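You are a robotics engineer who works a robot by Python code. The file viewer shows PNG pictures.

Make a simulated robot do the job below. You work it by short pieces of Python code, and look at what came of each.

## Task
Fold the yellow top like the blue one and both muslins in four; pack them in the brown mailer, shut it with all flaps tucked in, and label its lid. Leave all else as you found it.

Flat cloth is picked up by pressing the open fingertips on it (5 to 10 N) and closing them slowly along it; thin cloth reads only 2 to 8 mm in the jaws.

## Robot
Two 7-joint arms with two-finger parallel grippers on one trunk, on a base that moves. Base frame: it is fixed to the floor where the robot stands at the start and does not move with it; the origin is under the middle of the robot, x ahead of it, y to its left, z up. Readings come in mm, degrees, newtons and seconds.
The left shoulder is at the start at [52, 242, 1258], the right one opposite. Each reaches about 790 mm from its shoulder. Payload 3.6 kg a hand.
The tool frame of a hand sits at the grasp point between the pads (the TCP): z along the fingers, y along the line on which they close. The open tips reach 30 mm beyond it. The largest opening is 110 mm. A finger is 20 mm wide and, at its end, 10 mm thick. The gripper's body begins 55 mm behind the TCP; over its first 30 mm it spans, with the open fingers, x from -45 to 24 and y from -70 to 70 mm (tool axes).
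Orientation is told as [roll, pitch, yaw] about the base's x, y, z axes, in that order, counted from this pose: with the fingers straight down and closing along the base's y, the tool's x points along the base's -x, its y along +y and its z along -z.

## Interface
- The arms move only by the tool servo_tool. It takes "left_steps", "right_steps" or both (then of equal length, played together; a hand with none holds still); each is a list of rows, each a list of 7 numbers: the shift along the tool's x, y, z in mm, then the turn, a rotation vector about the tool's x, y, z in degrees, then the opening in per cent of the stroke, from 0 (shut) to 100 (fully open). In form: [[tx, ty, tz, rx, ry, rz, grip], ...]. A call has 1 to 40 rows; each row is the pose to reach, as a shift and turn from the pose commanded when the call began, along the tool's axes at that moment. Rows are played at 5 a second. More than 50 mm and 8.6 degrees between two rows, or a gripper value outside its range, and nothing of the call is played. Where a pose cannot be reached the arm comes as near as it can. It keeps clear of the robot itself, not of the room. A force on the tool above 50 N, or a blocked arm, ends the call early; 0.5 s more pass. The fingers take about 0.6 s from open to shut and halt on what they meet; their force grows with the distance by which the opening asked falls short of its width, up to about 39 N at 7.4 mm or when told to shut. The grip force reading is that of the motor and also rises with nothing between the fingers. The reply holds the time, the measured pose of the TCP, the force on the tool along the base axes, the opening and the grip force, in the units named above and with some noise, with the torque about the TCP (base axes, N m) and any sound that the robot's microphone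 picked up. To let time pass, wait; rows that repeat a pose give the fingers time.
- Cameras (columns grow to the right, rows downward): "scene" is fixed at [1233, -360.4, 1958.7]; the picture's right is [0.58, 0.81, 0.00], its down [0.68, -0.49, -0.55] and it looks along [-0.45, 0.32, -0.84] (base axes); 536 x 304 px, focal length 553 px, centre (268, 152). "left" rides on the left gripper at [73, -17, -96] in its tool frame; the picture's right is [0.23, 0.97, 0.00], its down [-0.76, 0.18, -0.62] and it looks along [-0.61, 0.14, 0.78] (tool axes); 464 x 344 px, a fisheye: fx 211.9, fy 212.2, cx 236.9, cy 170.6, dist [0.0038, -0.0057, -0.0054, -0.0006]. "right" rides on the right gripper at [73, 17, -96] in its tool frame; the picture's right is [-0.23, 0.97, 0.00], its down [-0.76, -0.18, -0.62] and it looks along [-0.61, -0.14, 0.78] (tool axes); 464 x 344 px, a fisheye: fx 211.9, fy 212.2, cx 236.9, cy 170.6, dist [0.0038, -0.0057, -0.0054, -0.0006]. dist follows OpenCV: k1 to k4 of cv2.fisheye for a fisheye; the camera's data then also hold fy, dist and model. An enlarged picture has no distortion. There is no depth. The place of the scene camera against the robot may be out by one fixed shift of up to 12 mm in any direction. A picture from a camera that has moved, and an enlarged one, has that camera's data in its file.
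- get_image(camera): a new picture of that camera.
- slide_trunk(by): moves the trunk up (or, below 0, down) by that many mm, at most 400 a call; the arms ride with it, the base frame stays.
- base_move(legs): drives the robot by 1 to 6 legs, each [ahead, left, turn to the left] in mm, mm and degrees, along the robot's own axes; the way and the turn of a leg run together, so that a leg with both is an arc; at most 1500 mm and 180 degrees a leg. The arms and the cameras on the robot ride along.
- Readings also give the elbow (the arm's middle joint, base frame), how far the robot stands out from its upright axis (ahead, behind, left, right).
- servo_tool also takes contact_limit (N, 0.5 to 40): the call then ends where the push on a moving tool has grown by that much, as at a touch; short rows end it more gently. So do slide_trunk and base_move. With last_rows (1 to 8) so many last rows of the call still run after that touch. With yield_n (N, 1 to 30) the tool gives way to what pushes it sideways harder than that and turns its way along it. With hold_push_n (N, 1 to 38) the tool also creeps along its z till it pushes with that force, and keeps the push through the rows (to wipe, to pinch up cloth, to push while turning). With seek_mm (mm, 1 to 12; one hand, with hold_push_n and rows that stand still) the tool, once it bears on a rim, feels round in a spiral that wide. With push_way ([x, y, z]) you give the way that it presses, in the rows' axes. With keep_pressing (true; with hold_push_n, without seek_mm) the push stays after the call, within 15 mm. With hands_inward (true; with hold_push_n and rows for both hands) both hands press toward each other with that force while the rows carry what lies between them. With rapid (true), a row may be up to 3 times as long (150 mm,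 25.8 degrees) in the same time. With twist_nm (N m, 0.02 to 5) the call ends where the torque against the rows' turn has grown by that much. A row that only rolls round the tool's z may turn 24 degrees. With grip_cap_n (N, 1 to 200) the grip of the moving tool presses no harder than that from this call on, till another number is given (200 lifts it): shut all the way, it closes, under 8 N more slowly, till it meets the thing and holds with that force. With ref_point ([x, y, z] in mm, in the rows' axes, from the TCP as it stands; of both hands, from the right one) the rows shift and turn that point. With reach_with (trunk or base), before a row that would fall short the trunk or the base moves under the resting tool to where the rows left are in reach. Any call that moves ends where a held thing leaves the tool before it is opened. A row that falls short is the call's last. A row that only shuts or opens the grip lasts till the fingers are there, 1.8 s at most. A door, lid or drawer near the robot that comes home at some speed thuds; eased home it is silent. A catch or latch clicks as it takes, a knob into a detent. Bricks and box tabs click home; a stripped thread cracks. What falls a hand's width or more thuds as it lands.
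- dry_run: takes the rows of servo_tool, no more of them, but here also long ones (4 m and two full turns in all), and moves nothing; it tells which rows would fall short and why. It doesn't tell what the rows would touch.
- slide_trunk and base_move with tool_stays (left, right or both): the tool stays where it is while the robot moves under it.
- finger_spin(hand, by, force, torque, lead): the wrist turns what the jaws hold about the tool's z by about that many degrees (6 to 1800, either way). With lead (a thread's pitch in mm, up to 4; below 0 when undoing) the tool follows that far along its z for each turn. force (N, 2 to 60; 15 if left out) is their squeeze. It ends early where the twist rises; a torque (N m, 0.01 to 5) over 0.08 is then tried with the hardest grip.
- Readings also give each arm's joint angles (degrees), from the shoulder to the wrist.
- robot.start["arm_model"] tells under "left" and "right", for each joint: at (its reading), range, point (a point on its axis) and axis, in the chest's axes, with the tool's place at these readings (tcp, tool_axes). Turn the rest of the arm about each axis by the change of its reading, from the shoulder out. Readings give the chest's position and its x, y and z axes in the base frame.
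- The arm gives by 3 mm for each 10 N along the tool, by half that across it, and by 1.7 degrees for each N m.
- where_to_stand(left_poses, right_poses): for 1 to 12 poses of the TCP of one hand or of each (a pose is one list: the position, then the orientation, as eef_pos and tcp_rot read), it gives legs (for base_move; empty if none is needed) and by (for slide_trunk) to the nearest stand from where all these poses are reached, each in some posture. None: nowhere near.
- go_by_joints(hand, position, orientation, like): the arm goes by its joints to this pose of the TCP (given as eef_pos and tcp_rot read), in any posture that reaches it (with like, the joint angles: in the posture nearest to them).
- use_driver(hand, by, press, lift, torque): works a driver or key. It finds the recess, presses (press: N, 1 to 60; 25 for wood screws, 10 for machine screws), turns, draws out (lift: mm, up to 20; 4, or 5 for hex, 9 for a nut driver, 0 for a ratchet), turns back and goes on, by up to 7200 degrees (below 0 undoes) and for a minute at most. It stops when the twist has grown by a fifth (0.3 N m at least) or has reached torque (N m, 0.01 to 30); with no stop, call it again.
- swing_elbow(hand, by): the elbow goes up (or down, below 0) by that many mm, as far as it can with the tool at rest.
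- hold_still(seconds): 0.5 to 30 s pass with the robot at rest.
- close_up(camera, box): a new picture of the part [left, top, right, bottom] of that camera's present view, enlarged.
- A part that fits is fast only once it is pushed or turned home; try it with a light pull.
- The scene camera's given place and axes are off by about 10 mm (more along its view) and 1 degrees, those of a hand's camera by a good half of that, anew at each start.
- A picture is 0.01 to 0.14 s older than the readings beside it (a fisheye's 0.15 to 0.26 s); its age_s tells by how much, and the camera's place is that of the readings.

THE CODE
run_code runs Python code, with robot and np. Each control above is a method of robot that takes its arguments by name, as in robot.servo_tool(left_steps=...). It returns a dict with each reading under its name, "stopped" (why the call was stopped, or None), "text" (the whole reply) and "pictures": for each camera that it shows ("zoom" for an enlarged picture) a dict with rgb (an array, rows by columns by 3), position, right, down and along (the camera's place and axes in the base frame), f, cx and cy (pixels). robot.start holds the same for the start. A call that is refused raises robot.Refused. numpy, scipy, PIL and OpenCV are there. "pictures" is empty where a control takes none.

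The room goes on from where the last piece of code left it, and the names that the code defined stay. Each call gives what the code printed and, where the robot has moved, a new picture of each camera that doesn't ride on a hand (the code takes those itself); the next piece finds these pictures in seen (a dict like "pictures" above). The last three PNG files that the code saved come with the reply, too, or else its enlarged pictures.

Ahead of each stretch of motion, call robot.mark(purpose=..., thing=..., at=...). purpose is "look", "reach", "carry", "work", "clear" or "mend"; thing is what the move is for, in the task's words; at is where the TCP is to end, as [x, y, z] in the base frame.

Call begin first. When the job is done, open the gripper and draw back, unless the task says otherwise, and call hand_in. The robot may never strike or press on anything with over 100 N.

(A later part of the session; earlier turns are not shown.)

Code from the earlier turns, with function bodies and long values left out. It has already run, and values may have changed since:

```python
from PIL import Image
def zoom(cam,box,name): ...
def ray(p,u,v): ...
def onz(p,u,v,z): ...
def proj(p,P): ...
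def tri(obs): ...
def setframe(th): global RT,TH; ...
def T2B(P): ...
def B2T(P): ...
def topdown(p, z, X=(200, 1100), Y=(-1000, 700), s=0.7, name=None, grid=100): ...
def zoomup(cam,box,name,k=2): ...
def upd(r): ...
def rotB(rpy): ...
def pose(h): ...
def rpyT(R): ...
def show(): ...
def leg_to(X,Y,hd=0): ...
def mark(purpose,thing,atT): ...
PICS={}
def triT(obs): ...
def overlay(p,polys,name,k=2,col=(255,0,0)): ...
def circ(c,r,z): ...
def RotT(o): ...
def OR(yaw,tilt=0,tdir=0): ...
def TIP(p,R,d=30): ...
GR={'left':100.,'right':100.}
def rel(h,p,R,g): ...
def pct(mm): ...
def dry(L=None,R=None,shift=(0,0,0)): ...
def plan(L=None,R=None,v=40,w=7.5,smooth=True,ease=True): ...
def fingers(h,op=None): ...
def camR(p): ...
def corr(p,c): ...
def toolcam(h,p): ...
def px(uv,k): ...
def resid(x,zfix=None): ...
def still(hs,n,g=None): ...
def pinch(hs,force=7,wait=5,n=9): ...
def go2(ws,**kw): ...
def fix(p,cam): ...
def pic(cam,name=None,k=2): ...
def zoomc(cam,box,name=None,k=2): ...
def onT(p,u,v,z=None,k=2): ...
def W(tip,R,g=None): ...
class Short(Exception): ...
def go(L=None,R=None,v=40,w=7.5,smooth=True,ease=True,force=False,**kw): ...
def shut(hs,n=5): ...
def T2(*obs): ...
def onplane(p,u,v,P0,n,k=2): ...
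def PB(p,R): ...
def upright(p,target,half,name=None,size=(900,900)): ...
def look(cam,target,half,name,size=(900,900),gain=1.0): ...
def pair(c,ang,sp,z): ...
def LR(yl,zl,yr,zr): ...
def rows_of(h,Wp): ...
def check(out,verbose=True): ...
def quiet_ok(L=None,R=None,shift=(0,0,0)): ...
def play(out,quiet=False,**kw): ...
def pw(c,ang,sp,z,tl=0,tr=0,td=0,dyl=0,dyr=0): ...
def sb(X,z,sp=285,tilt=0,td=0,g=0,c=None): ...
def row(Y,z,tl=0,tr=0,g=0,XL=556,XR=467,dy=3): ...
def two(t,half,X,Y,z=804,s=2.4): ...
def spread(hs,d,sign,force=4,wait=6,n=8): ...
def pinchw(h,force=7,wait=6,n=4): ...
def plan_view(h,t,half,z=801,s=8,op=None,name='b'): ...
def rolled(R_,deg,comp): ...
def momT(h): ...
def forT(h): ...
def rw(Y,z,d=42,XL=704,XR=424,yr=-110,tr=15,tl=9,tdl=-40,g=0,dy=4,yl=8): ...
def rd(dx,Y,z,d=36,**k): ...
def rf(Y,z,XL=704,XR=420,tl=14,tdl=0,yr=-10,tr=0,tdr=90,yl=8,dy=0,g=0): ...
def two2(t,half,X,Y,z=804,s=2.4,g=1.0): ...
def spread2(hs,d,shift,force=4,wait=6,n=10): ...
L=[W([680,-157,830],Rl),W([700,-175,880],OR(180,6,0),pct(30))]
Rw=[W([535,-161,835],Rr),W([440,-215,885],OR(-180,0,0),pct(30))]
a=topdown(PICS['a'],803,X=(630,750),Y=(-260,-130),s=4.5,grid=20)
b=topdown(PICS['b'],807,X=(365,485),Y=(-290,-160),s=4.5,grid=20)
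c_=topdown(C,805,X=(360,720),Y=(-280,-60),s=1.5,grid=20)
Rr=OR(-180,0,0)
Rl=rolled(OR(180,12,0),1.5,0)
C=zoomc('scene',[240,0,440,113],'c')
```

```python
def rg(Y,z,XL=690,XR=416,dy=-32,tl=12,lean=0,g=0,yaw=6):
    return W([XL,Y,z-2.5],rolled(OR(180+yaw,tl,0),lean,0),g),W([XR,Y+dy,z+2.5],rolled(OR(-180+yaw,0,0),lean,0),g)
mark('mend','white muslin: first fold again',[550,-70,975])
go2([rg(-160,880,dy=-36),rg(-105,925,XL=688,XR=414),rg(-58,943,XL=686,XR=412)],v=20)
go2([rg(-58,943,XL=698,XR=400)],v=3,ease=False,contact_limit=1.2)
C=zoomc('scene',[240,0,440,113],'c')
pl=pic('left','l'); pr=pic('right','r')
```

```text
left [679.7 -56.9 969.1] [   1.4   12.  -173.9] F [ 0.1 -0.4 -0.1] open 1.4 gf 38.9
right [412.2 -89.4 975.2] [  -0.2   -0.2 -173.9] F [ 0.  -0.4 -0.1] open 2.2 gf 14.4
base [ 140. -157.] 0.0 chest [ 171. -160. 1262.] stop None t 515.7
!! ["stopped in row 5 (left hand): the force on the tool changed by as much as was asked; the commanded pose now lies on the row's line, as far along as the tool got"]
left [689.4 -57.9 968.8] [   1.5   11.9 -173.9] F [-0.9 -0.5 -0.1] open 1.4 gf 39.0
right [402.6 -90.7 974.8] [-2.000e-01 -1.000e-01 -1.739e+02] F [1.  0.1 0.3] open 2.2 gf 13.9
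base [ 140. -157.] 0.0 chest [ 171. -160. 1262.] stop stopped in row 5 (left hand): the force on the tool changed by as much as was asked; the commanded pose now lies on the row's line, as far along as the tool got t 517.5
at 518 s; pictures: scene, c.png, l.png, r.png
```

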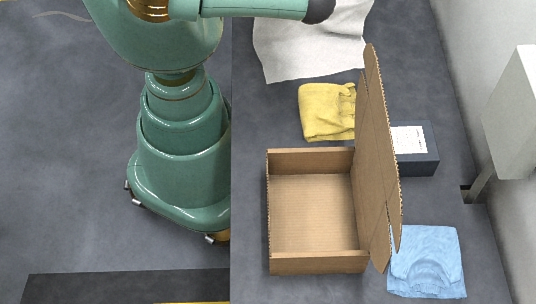

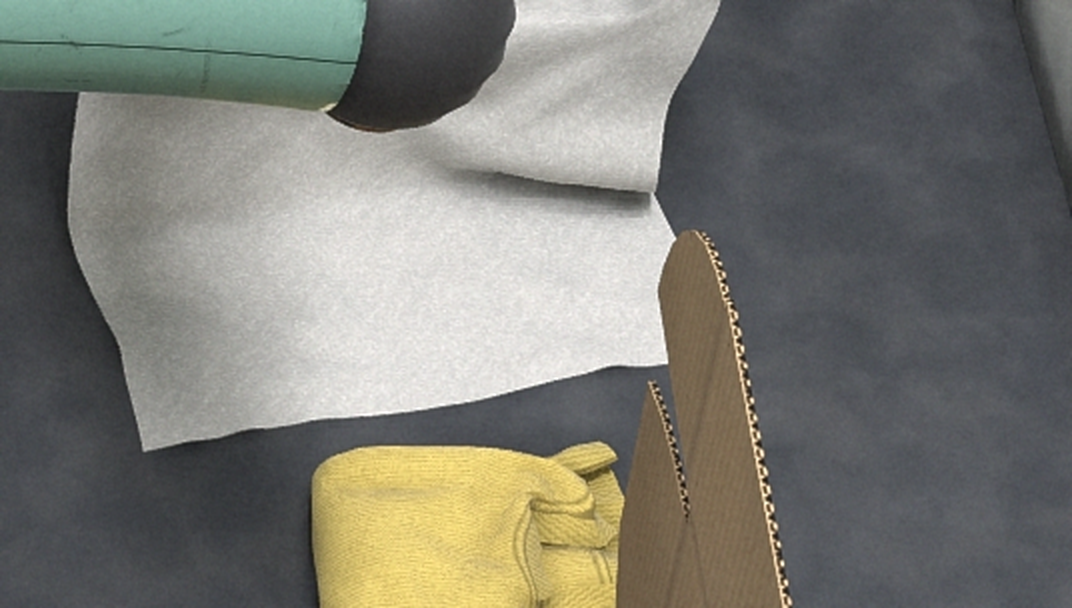

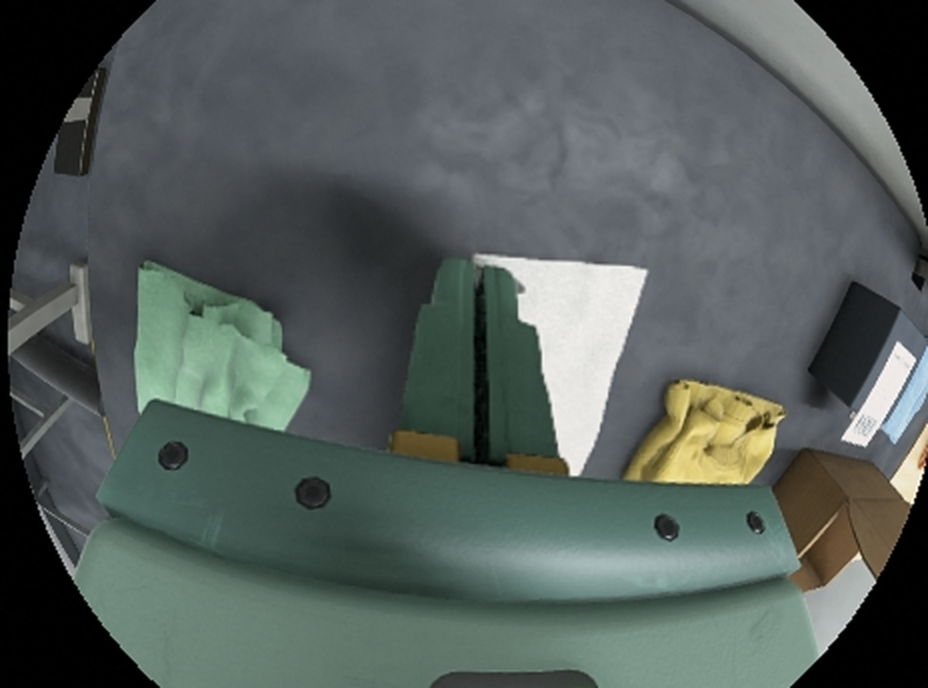

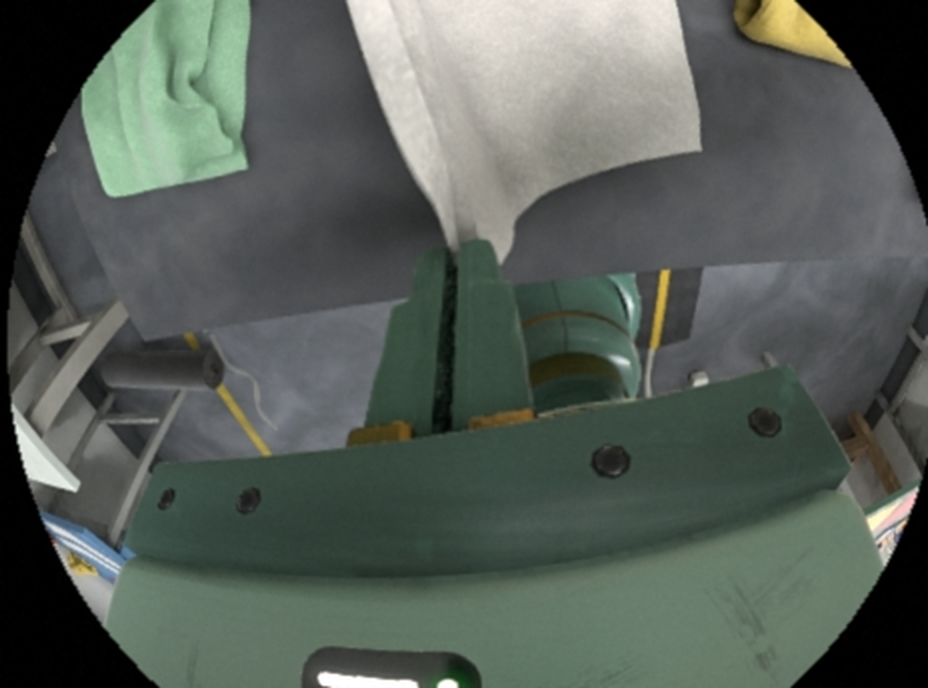

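```python
print('near',onT(C,143,450,803),onT(pr,702,151,803),'far',onT(pl,648,269,801))
print('far edge',onT(pl,475,255,801), onT(C,655,195,803), 'near edge',onT(C,120,348,803),onT(pr,515,220,803))
q=look('right',(420,-110,900),110,'b',gain=0.9)
```

```text
near [ 399.4 -251.8  803. ] [ 398.9 -245.5  803. ] far [ 700.8 -198.6  801. ]
far edge [669.5 -77.2 801. ] [675.3 -80.7 803. ] near edge [ 388.6 -183.5  803. ] [ 356.5 -114.4  803. ]
at 518 s; pictures: b.png
```

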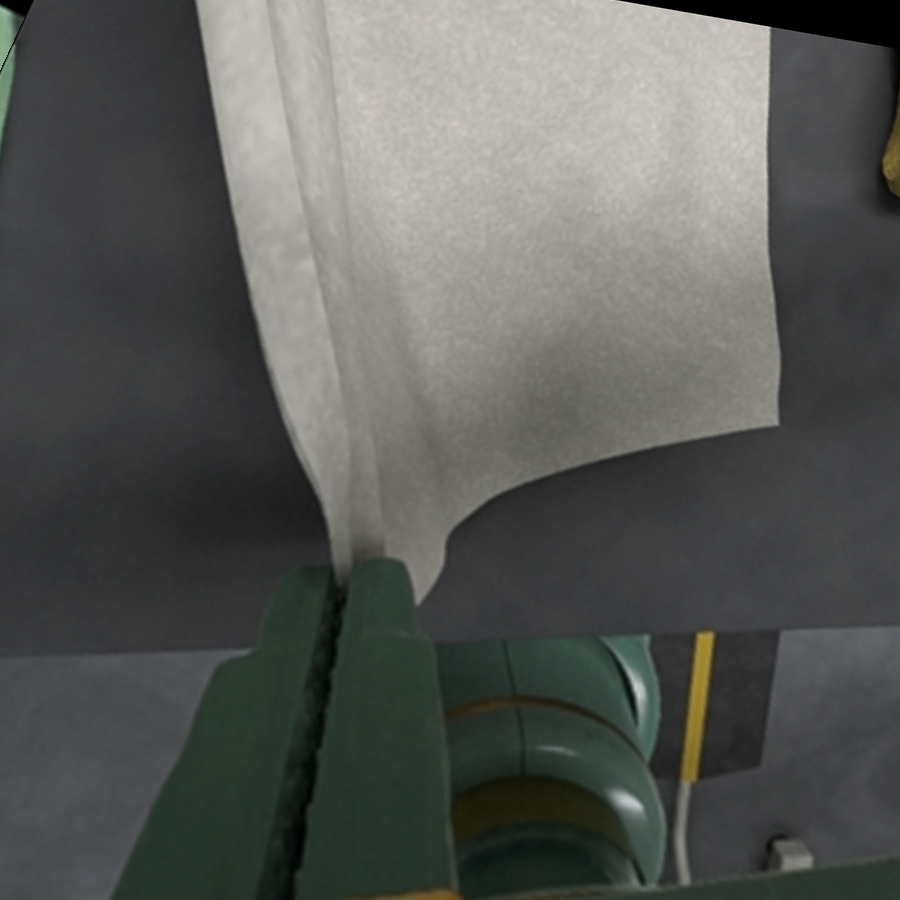

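```python
def rh(f,z,tl=12,lean=0,g=0):
    "f: 0 at the middle line, 1 at the lower edge"
    pl_=np.array([657,-42])+f*(np.array([689,-196])-np.array([657,-42])); pr_=np.array([376,-95])+f*(np.array([408,-243])-np.array([376,-95]))
    return W([*pl_,z-2.5],rolled(OR(190,tl,0),lean,10),g),W([*pr_,z+2.5],rolled(OR(-170,0,0),lean,10),g)
ws=[rh(0.0,940,tl=8),rh(0.35,915,tl=12,lean=3),rh(0.68,868,tl=18,lean=6),rh(0.90,826,tl=22,lean=8),rh(1.0,812,tl=22,lean=8)]
print(quiet_ok([w[0] for w in ws],[w[1] for w in ws]))
```

```text
ok
at 518 s; pictures: scene
```

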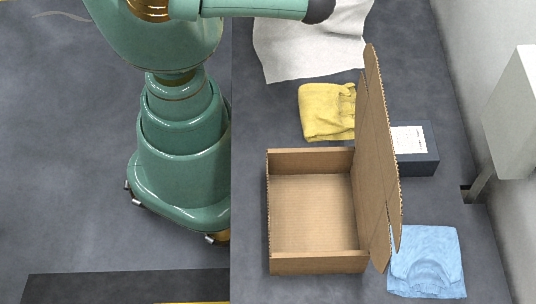

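```python
import inspect
show()
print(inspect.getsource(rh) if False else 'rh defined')
for w in ws:
    print([ (np.round(x[0]).tolist()) for x in w])
p=zoomc('scene',[240,0,440,113],'s0')
```

```text
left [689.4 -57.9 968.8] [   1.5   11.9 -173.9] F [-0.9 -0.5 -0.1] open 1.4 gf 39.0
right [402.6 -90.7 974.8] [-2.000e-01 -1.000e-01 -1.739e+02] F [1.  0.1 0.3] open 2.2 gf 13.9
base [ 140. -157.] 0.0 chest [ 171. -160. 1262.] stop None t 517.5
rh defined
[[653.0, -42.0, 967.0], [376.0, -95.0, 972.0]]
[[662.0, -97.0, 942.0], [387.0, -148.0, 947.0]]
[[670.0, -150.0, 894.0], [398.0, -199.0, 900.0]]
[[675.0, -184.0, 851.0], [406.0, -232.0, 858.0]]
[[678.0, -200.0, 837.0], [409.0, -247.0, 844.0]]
at 518 s; pictures: s0.png
```

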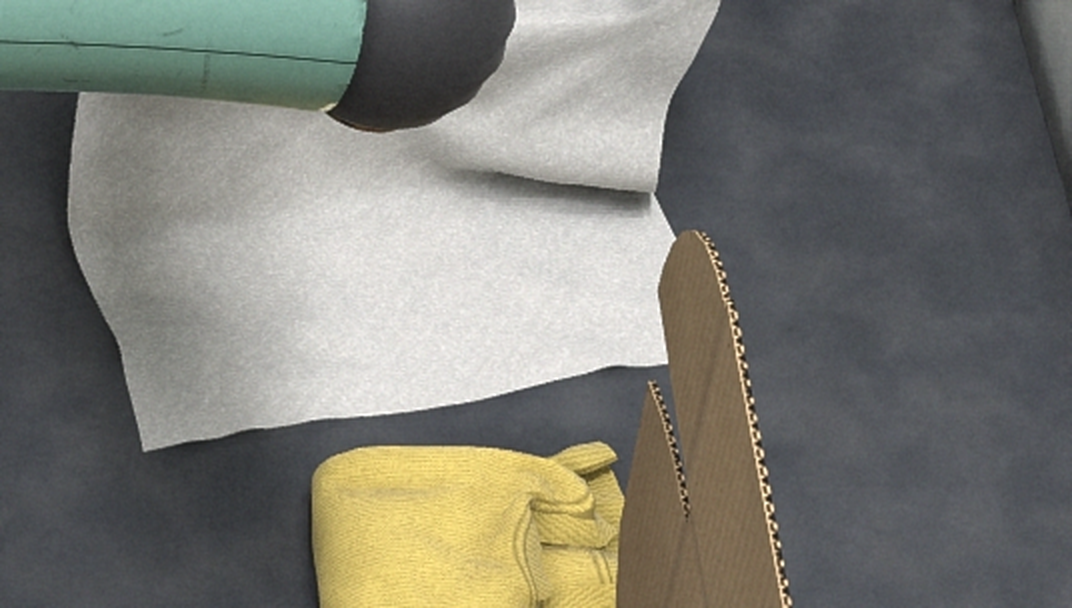

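```python
mark('work','white muslin',[409,-247,844])
r=go2(ws,v=[20,20,20,16,8])
show()
p=zoomc('scene',[240,0,440,113],'s0')
pic('left','l'); pic('right','r')
```

```text
left [ 677.6 -199.4  839.1] [  -4.8   21.4 -172.5] F [-0.5  0.   4. ] open 1.4 gf 38.7
right [ 408.5 -247.   845.1] [  -7.5    0.3 -170.3] F [-0.1  0.7  0.6] open 2.2 gf 14.4
base [ 140. -157.] 0.0 chest [ 171. -160. 1263.] stop None t 521.9
left [ 677.6 -199.4  839.1] [  -4.8   21.4 -172.5] F [-0.5  0.   4. ] open 1.4 gf 38.7
right [ 408.5 -247.   845.1] [  -7.5    0.3 -170.3] F [-0.1  0.7  0.6] open 2.2 gf 14.4
base [ 140. -157.] 0.0 chest [ 171. -160. 1263.] stop None t 521.9
at 522 s; pictures: scene, s0.png, l.png, r.png
```

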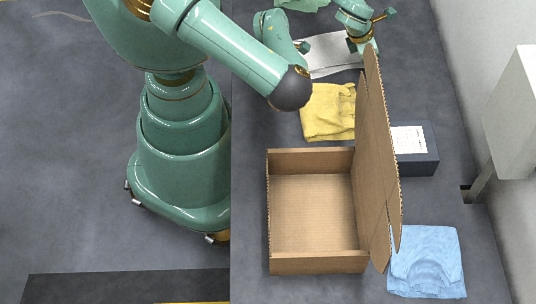

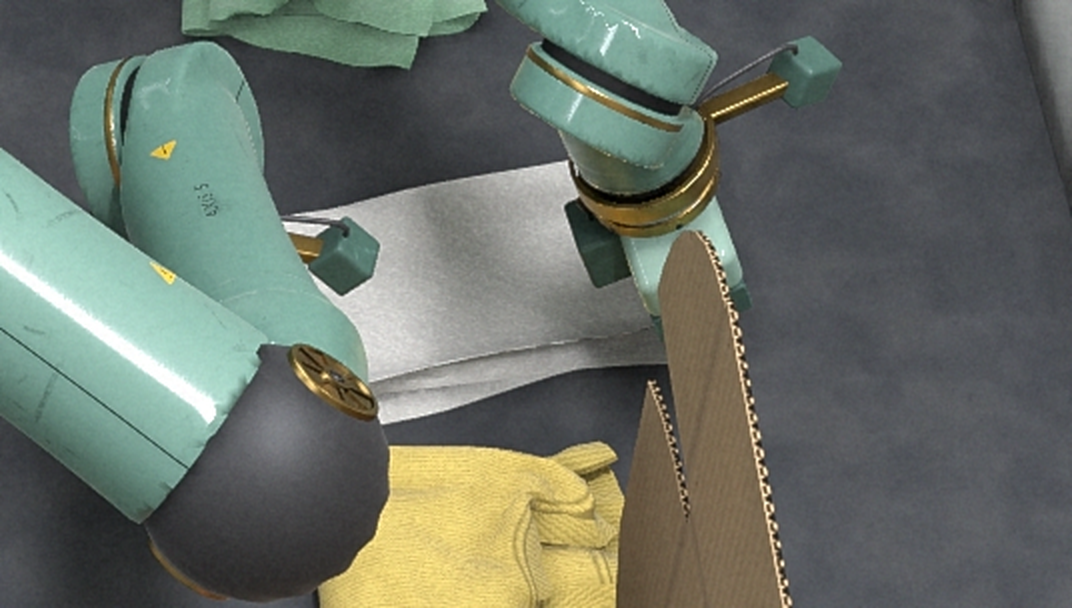

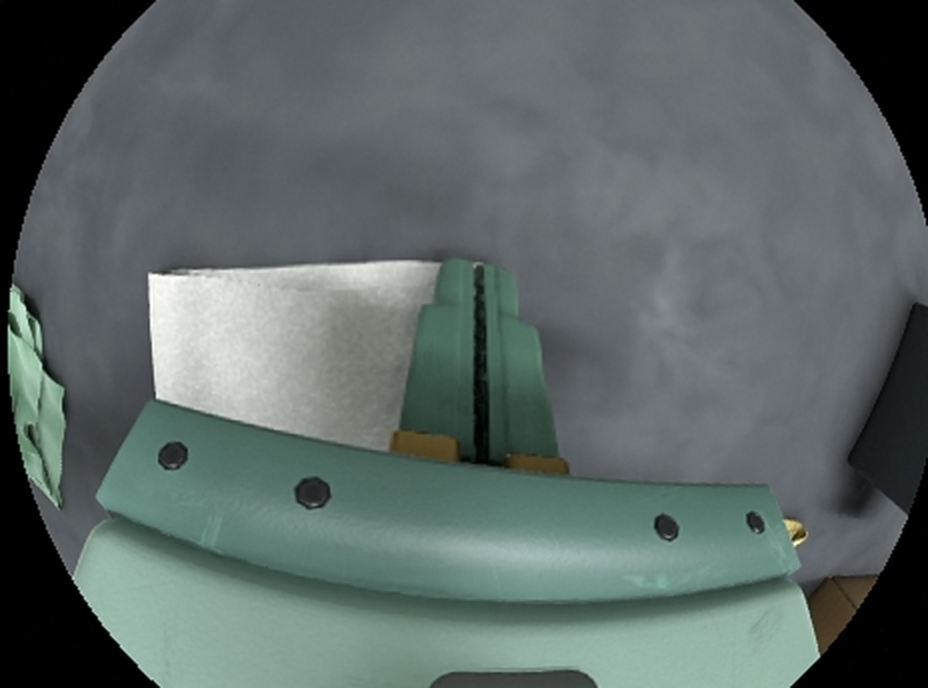

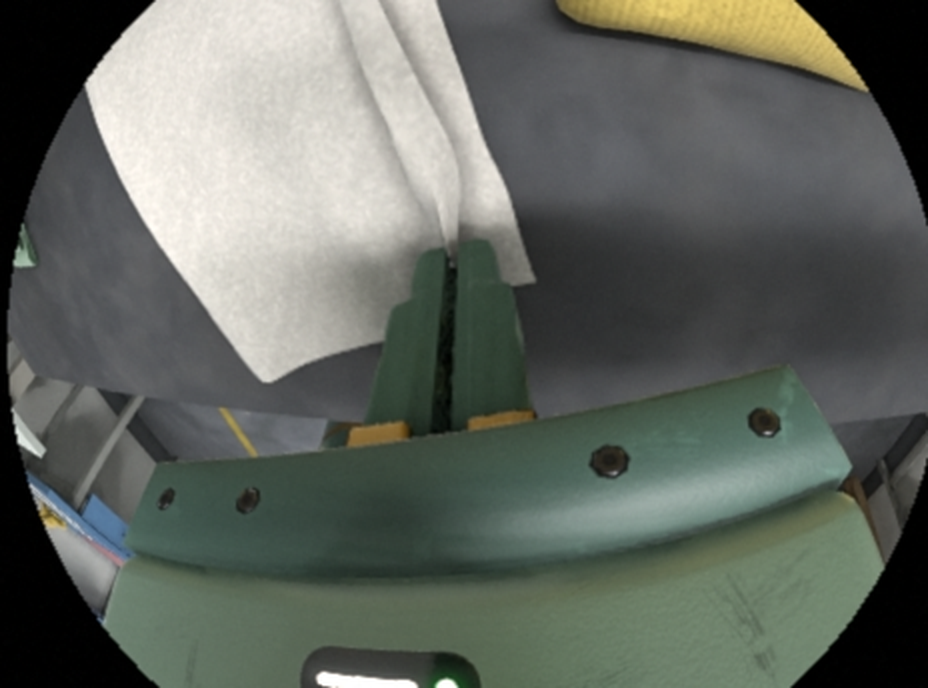

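```python
pr=pic('right','r'); pl=pic('left','l')
print('lower corner',onT(pr,535,281,803), 'fold corner',onT(pr,268,382,805),'tip',TIP(*pose('right')))
print('lower edge',onT(pr,440,0,803),onT(pr,497,165,803))
print('left: fold', onT(pl,148,273,805), 'tip', TIP(*pose('left')), onT(pl,482,263,803))
ps=zoomc('scene',[270,10,400,90],'s0')
topdown(ps,805,X=(360,760),Y=(-320,20),s=2.5,name='td',grid=50)
look('right',[480,-230,805],120,'rz',gain=1.0)
```

```text
lower corner [ 396.5 -265.3  803. ] fold corner [ 337.9 -130.8  805. ] tip [ 408.97065878 -250.90694261  874.84293813]
lower edge [ 491.7 -240.7  803. ] [ 439.1 -253.6  803. ]
left: fold [646.2 -64.9 805. ] tip [ 667.14146691 -203.27030997  866.93371416] [ 694.8 -196.   803. ]
at 522 s; pictures: s0.png, td.png, rz.png
```

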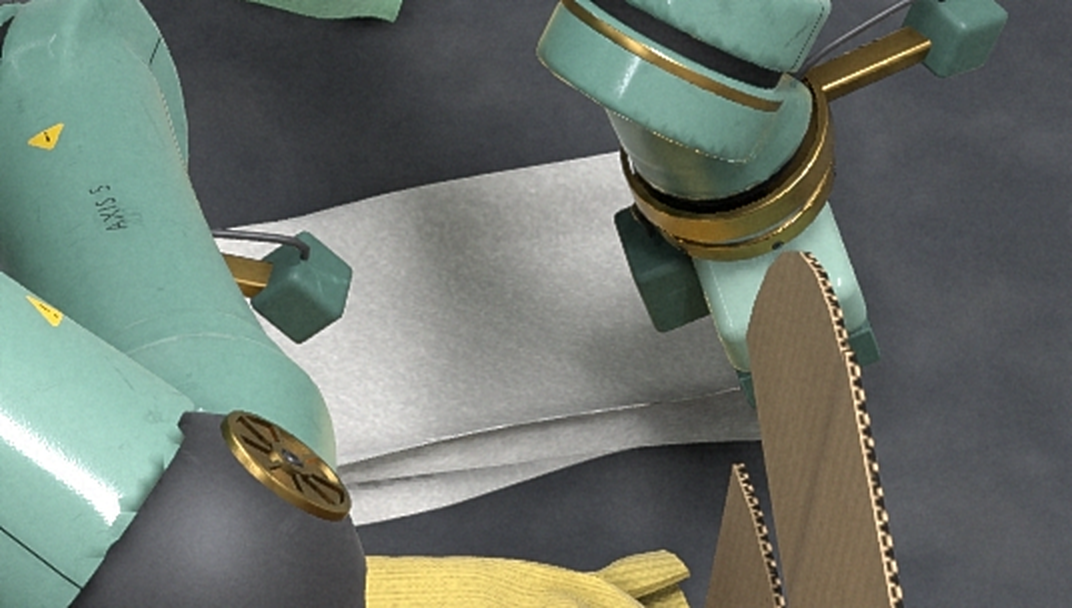

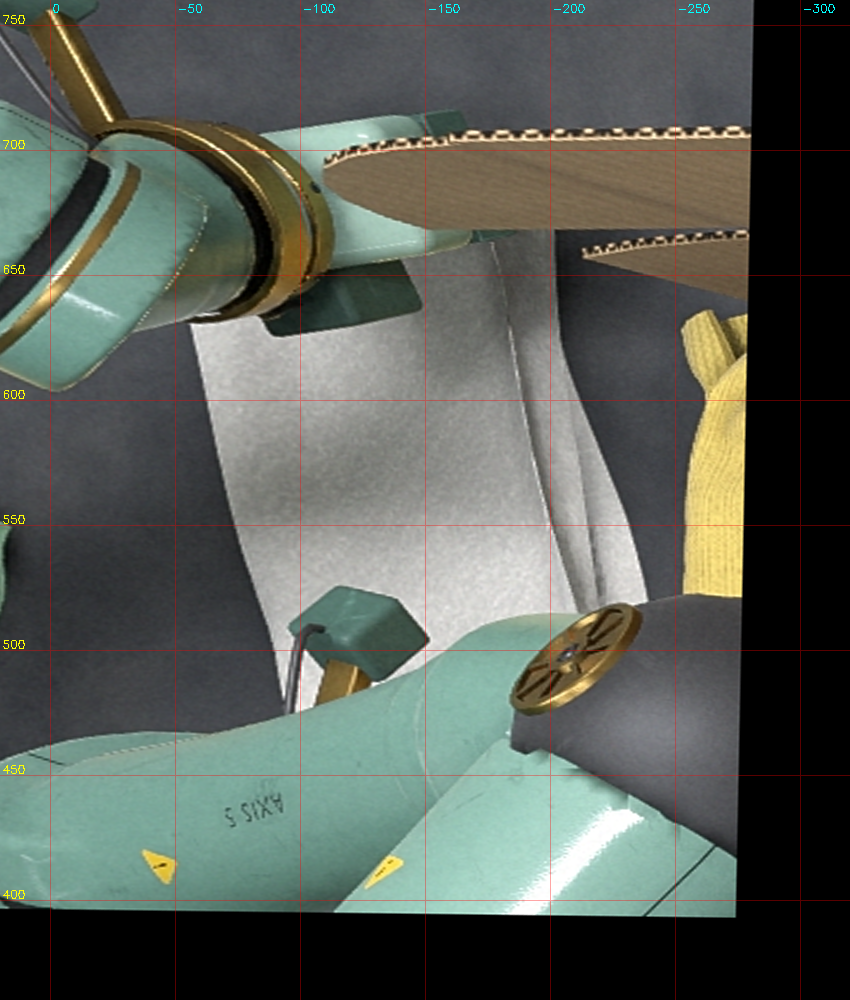

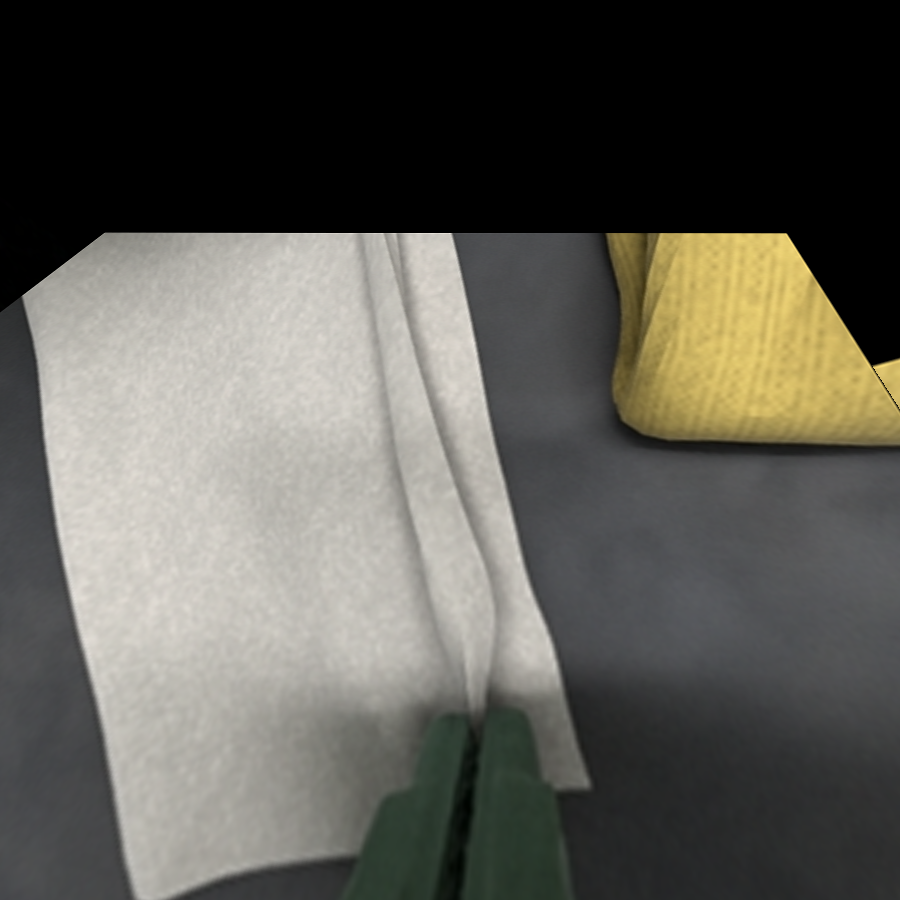

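```python
def tipof(h):
    p,R=pose(h); return p+30*RotT(R)[:,2]
print(tipof('left'),tipof('right'))
import dis
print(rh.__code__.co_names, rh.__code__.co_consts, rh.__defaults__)
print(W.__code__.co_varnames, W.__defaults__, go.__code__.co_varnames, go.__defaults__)
pL,RL=pose('left'); pR,RR=pose('right')
RL2=rolled(RL,17,10); RR2=rolled(RR,24,10)
print(RotT(RL2)[:,2],RotT(RR2)[:,2],GR)
```

```text
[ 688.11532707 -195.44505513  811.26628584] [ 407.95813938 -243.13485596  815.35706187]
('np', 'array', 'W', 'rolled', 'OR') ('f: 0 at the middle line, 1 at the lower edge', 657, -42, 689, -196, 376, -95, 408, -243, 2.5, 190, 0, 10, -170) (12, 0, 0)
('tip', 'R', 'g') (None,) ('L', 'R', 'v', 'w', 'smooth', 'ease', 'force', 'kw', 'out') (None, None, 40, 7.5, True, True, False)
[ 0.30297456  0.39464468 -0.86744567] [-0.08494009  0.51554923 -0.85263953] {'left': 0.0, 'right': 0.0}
at 522 s; pictures: none, as the robot has not moved
```

```python
RL2=rolled(RL,15,10); RR2=rolled(RR,24,10)
mark('work','white muslin',[403,-265,845])
r=go(L=[W([693,-197,815],RL2)],R=[W([403,-248,818],RR2)],v=10,w=5)
ps=zoomc('scene',[270,10,400,90],'s0')
look('right',[480,-230,805],120,'rz',gain=1.0)
pic('left','l')
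```

```text
DRY: left hand would fall short: row 5, 6 (row 5: joint 2, 5 at its end (1 is at the shoulder); short by 4.0 mm and 4.0 degrees; the last pose is in reach with the trunk moved by -150.0 mm; with reach_with the robot looks for a place from which the rows are in reach) (of 6 rows)
Traceback (most recent call last):
  File "code214", line 3, in <module>
    r=go(L=[W([693,-197,815],RL2)],R=[W([403,-248,818],RR2)],v=10,w=5)
  File "code31", line 12, in go
    if not force and not check(out): raise Short()
                                     ^^^^^^^^^^^^^
Short
at 522 s; pictures: scene
```

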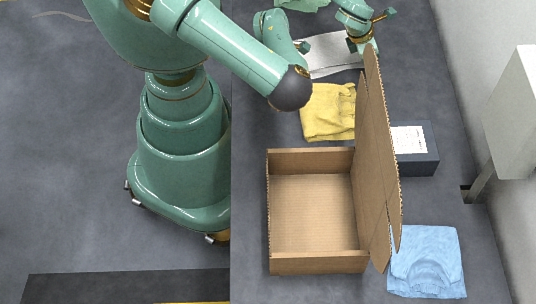

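```python
RL2=rolled(RL,6,10); RR2=rolled(RR,24,10)
r=go(L=[W([693,-197,815],RL2)],R=[W([403,-248,818],RR2)],v=10,w=5)
ps=zoomc('scene',[270,10,400,90],'s0')
look('right',[480,-230,805],120,'rz',gain=1.0)
pic('left','l')
```

```text
left [ 682.  -204.2  841.2] [ -11.2   20.7 -175. ] F [-3.  -0.8  0.6] open 1.4 gf 39.2
right [ 406.9 -263.7  843.5] [-3.170e+01  1.000e-01 -1.704e+02] F [ 2.1  1.2 -0.1] open 2.2 gf 14.8
base [ 140. -157.] 0.0 chest [ 171. -160. 1263.] stop None t 523.6
at 524 s; pictures: scene, s0.png, rz.png, l.png
```

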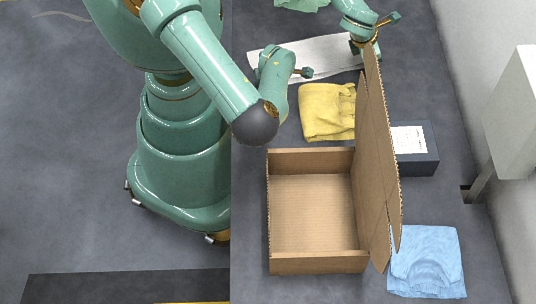

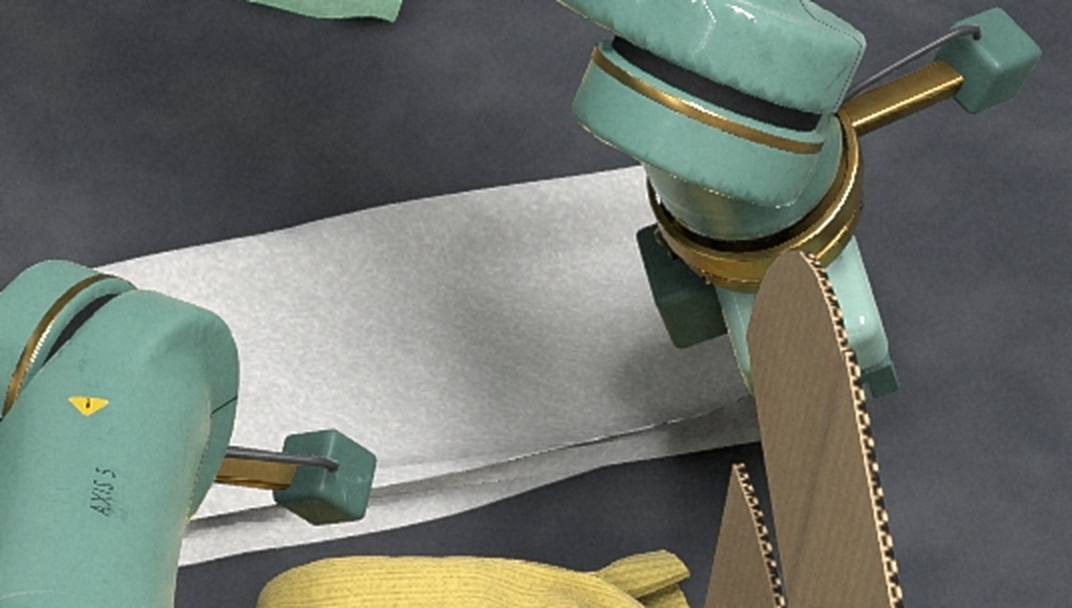

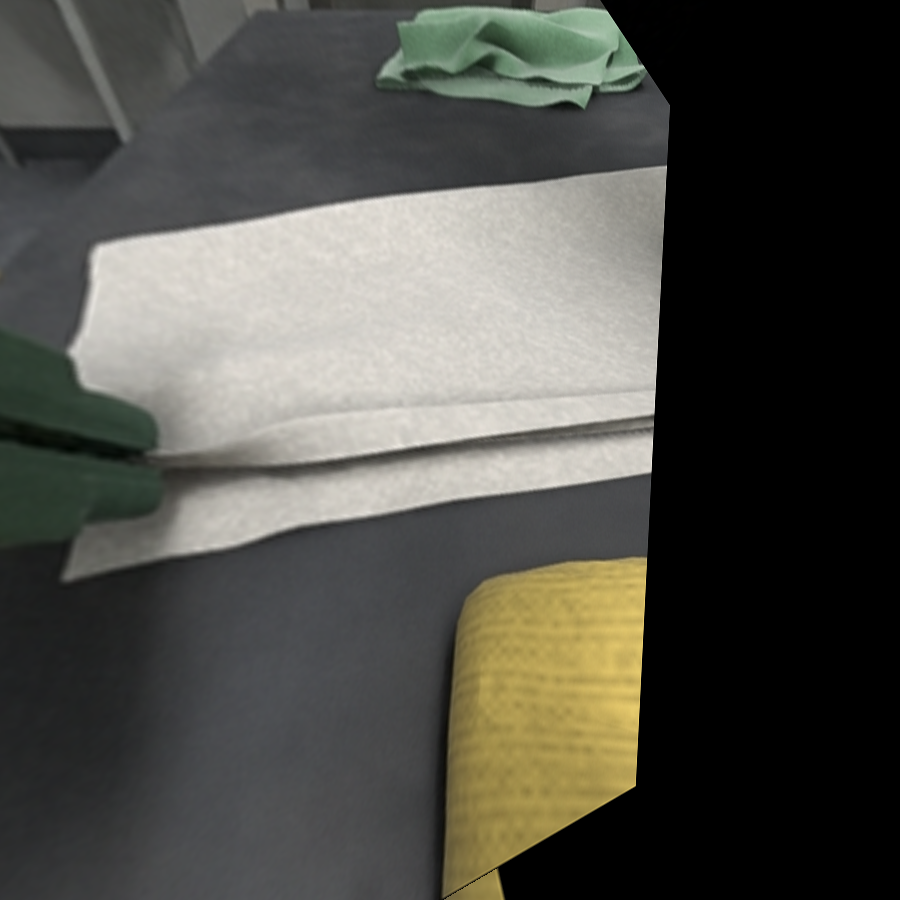

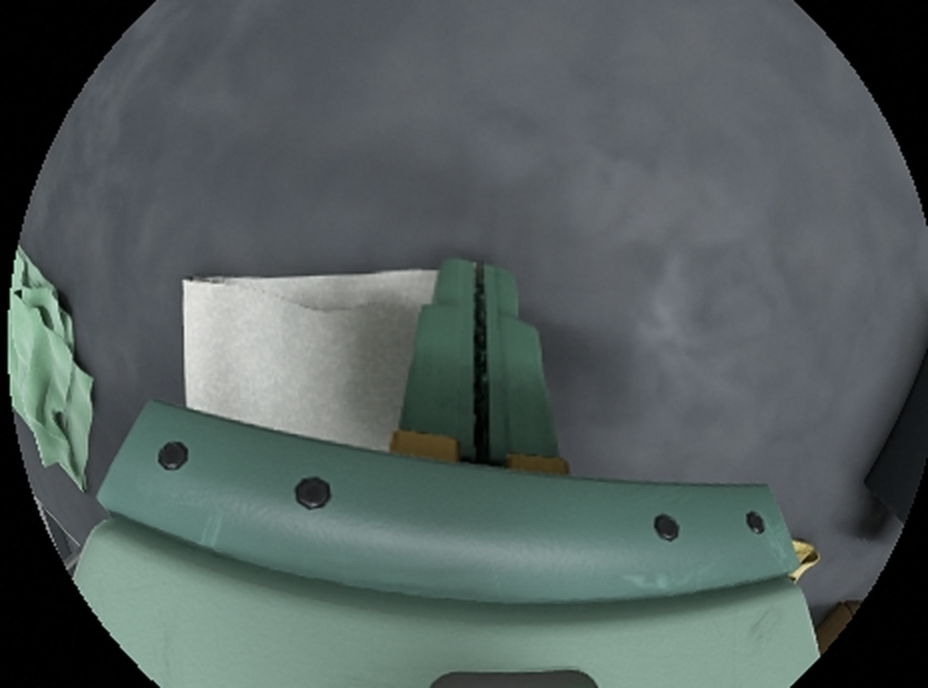

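```python
RLa=rolled(OR(187,22,0),8,10); RLb=OR(185,26,0); 
RRa=rolled(OR(-170),24,10); RRb=rolled(OR(-170),10,10)
mark('clear','white muslin',[430,-270,930])
g=pct(16)
L=[W([694,-206,815],RL2,g),W([697,-222,817],RLa,g),W([695,-228,845],RLa,g),W([670,-190,930],RLb,pct(30))]
Rr=[W([404,-258,820],RR2,g),W([407,-278,820],RRa,g),W([408,-285,850],RRa,g),W([400,-270,935],RRb,pct(30))]
r=go2(list(zip(L,Rr)),v=[5,10,20,35])
ps=zoomc('scene',[240,0,440,113],'s0')
pic('right','r');pic('left','l')
```

```text
left [ 657.1 -190.3  956.8] [   2.5   26.5 -174.4] F [-0.2 -0.5  0.1] open 31.1 gf 0.0
right [ 401.  -276.   964.9] [ -10.2   -0.3 -169.6] F [-0.4 -0.1  0.2] open 30.5 gf 0.1
base [ 140. -157.] 0.0 chest [ 171. -161. 1262.] stop None t 526.2
at 526 s; pictures: scene, s0.png, r.png, l.png
```

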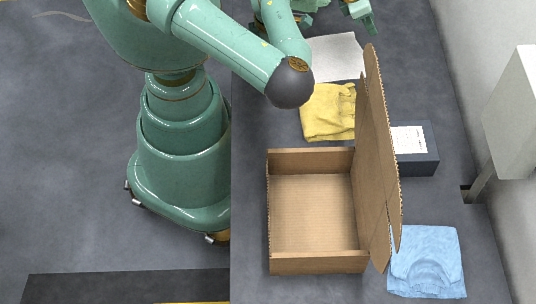

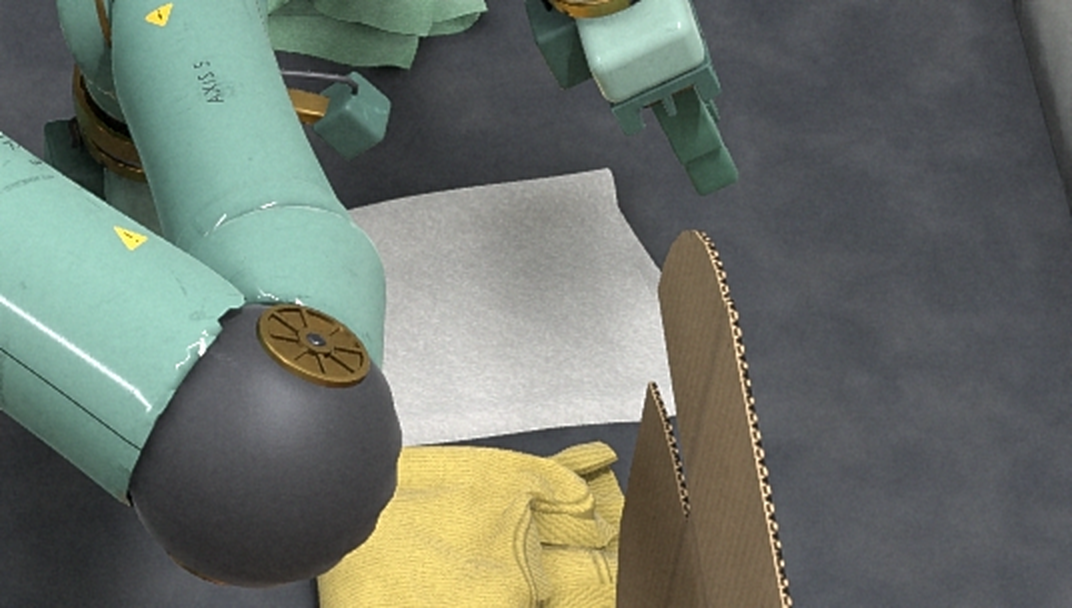

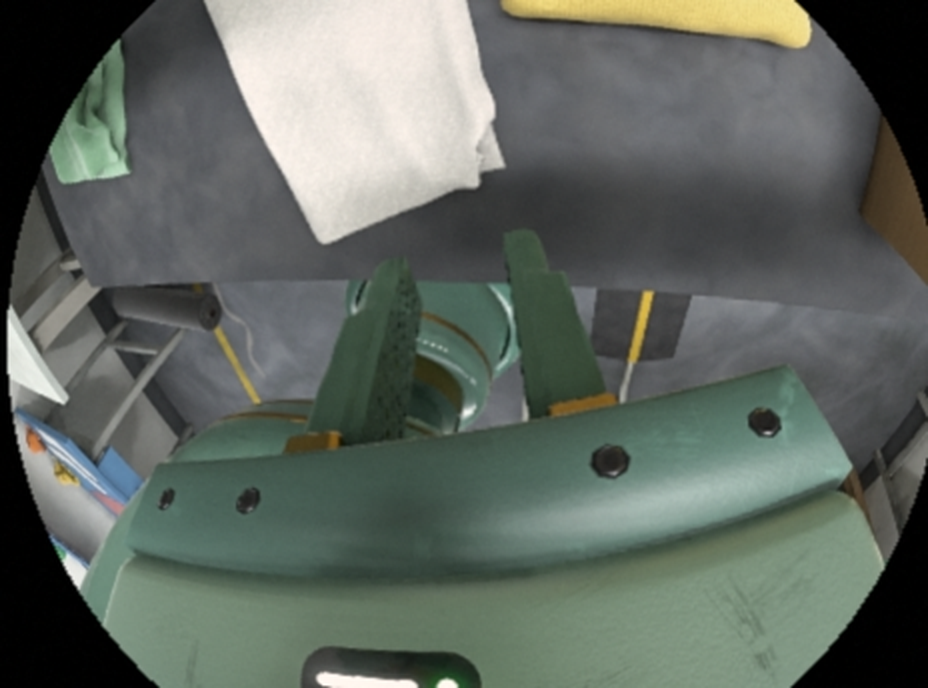

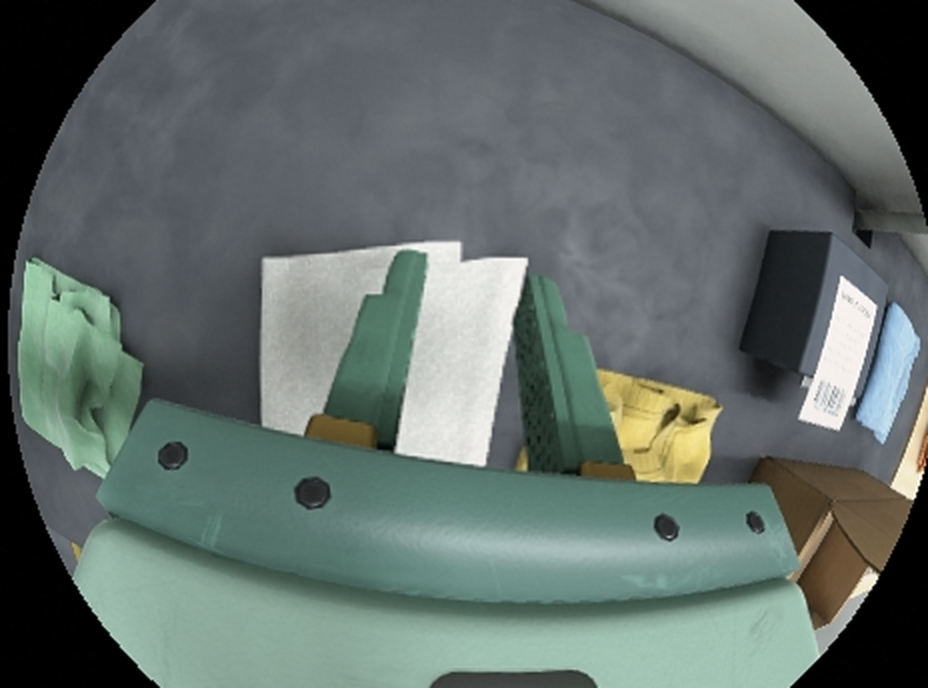

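```python
pr=pic('right','r'); pl=pic('left','l')
for n,(u,v) in dict(fold=(263,258),low=(461,241),lowin=(463,262),up=(527,259),upedge=(487,465)).items(): print('L',n,onT(pl,u,v,803))
for n,(u,v) in dict(fold=(321,243),low=(505,167),up=(480,187),e=(495,112),e2=(468,0),f2=(205,0)).items(): print('R',n,onT(pr,u,v,803))
topdown(pl,803,X=(500,760),Y=(-320,0),s=2.5,name='tl',grid=50)
topdown(pr,803,X=(300,600),Y=(-340,-20),s=2.5,name='tr',grid=50)
```

```text
L fold [644.9 -75.7 803. ]
L low [ 685.8 -195.4  803. ]
L lowin [ 673.6 -200.3  803. ]
L up [ 687. -239.  803.]
L upedge [ 541.1 -256.4  803. ]
R fold [ 338.6 -132.1  803. ]
R low [ 391.3 -269.3  803. ]
R up [ 378.  -253.5  803. ]
R e [ 425.4 -264.8  803. ]
R e2 [ 492.5 -253.7  803. ]
R f2 [539.2 -78.5 803. ]
at 526 s; pictures: l.png, tl.png, tr.png
```

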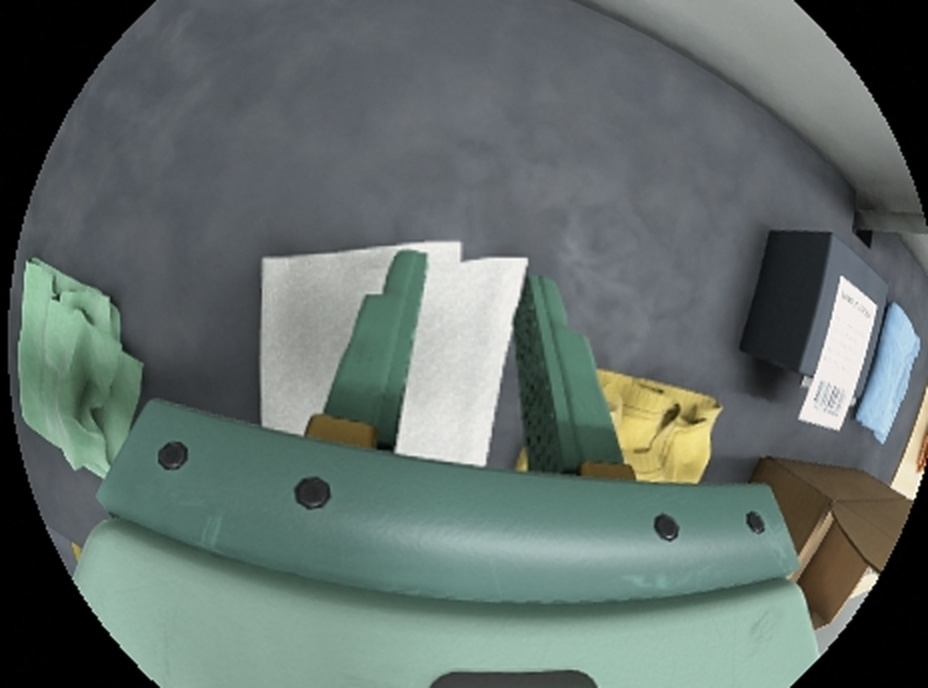

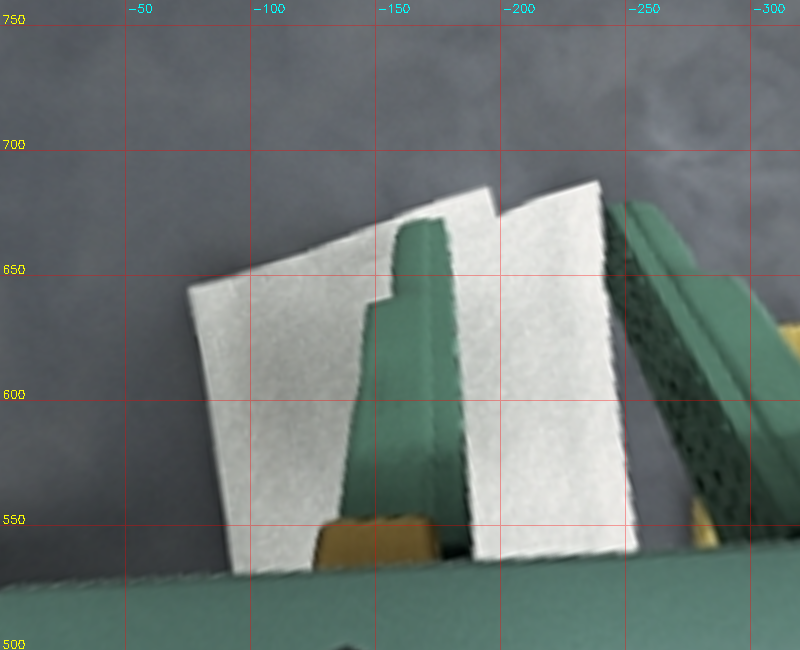

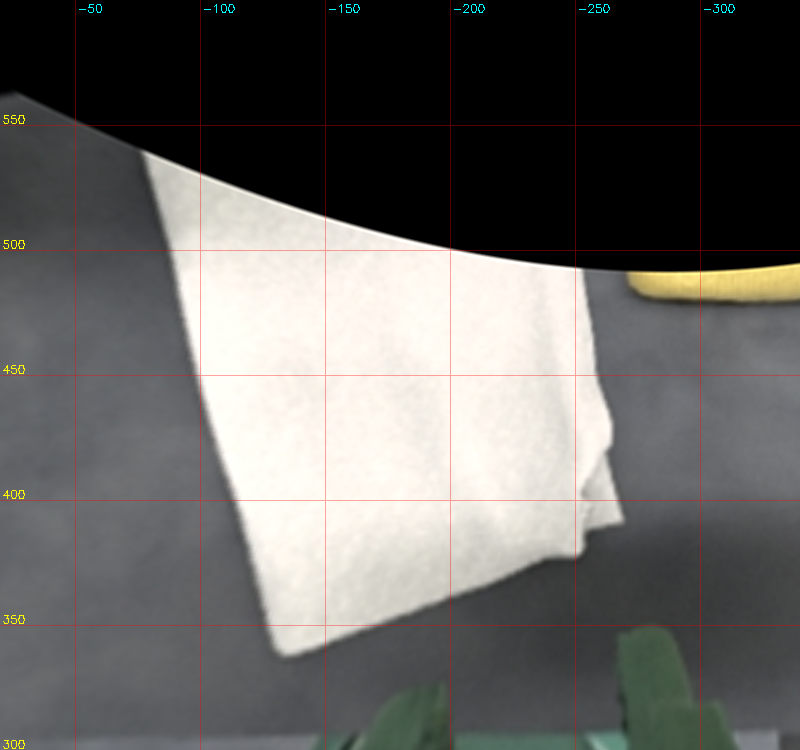

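```python
Rp=OR(192,10,0)
mark('mend','white muslin',[620,-114,838])
g=pct(28)
r=go(L=[W([630,-125,865],Rp,g),W([620,-114,811],Rp,g)],v=30)
pl=pic('left','l')
r=pinchw('left',6,3,6)
show(); print(momT('left'))
pic('left','l2')
```

```text
left [ 615.1 -113.9  839.8] [   1.9    9.4 -167.7] F [ 0.2 -0.6  0. ] open 28.3 gf 0.2
right [ 401.1 -275.8  964.8] [ -10.2   -0.3 -169.6] F [-0.4 -0.1  0.2] open 30.5 gf 0.0
base [ 140. -157.] 0.0 chest [ 171. -160. 1262.] stop None t 528.0
left [ 614.6 -114.1  830.2] [   2.1    9.6 -167.9] F [ 0.4 -0.3  5.6] open 0.0 gf 28.2
right [ 400.8 -275.7  964.9] [ -10.2   -0.3 -169.6] F [-0.7 -0.   0.1] open 30.5 gf 0.1
base [ 140. -157.] 0.0 chest [ 171. -160. 1262.] stop None t 531.8
left [ 614.6 -114.1  830.2] [   2.1    9.6 -167.9] F [ 0.4 -0.3  5.6] open 0.0 gf 28.2
right [ 400.8 -275.7  964.9] [ -10.2   -0.3 -169.6] F [-0.7 -0.   0.1] open 30.5 gf 0.1
base [ 140. -157.] 0.0 chest [ 171. -160. 1262.] stop None t 531.8
[0.04684877 0.05572425 0.01      ]
at 532 s; pictures: scene, l.png, l2.png
```

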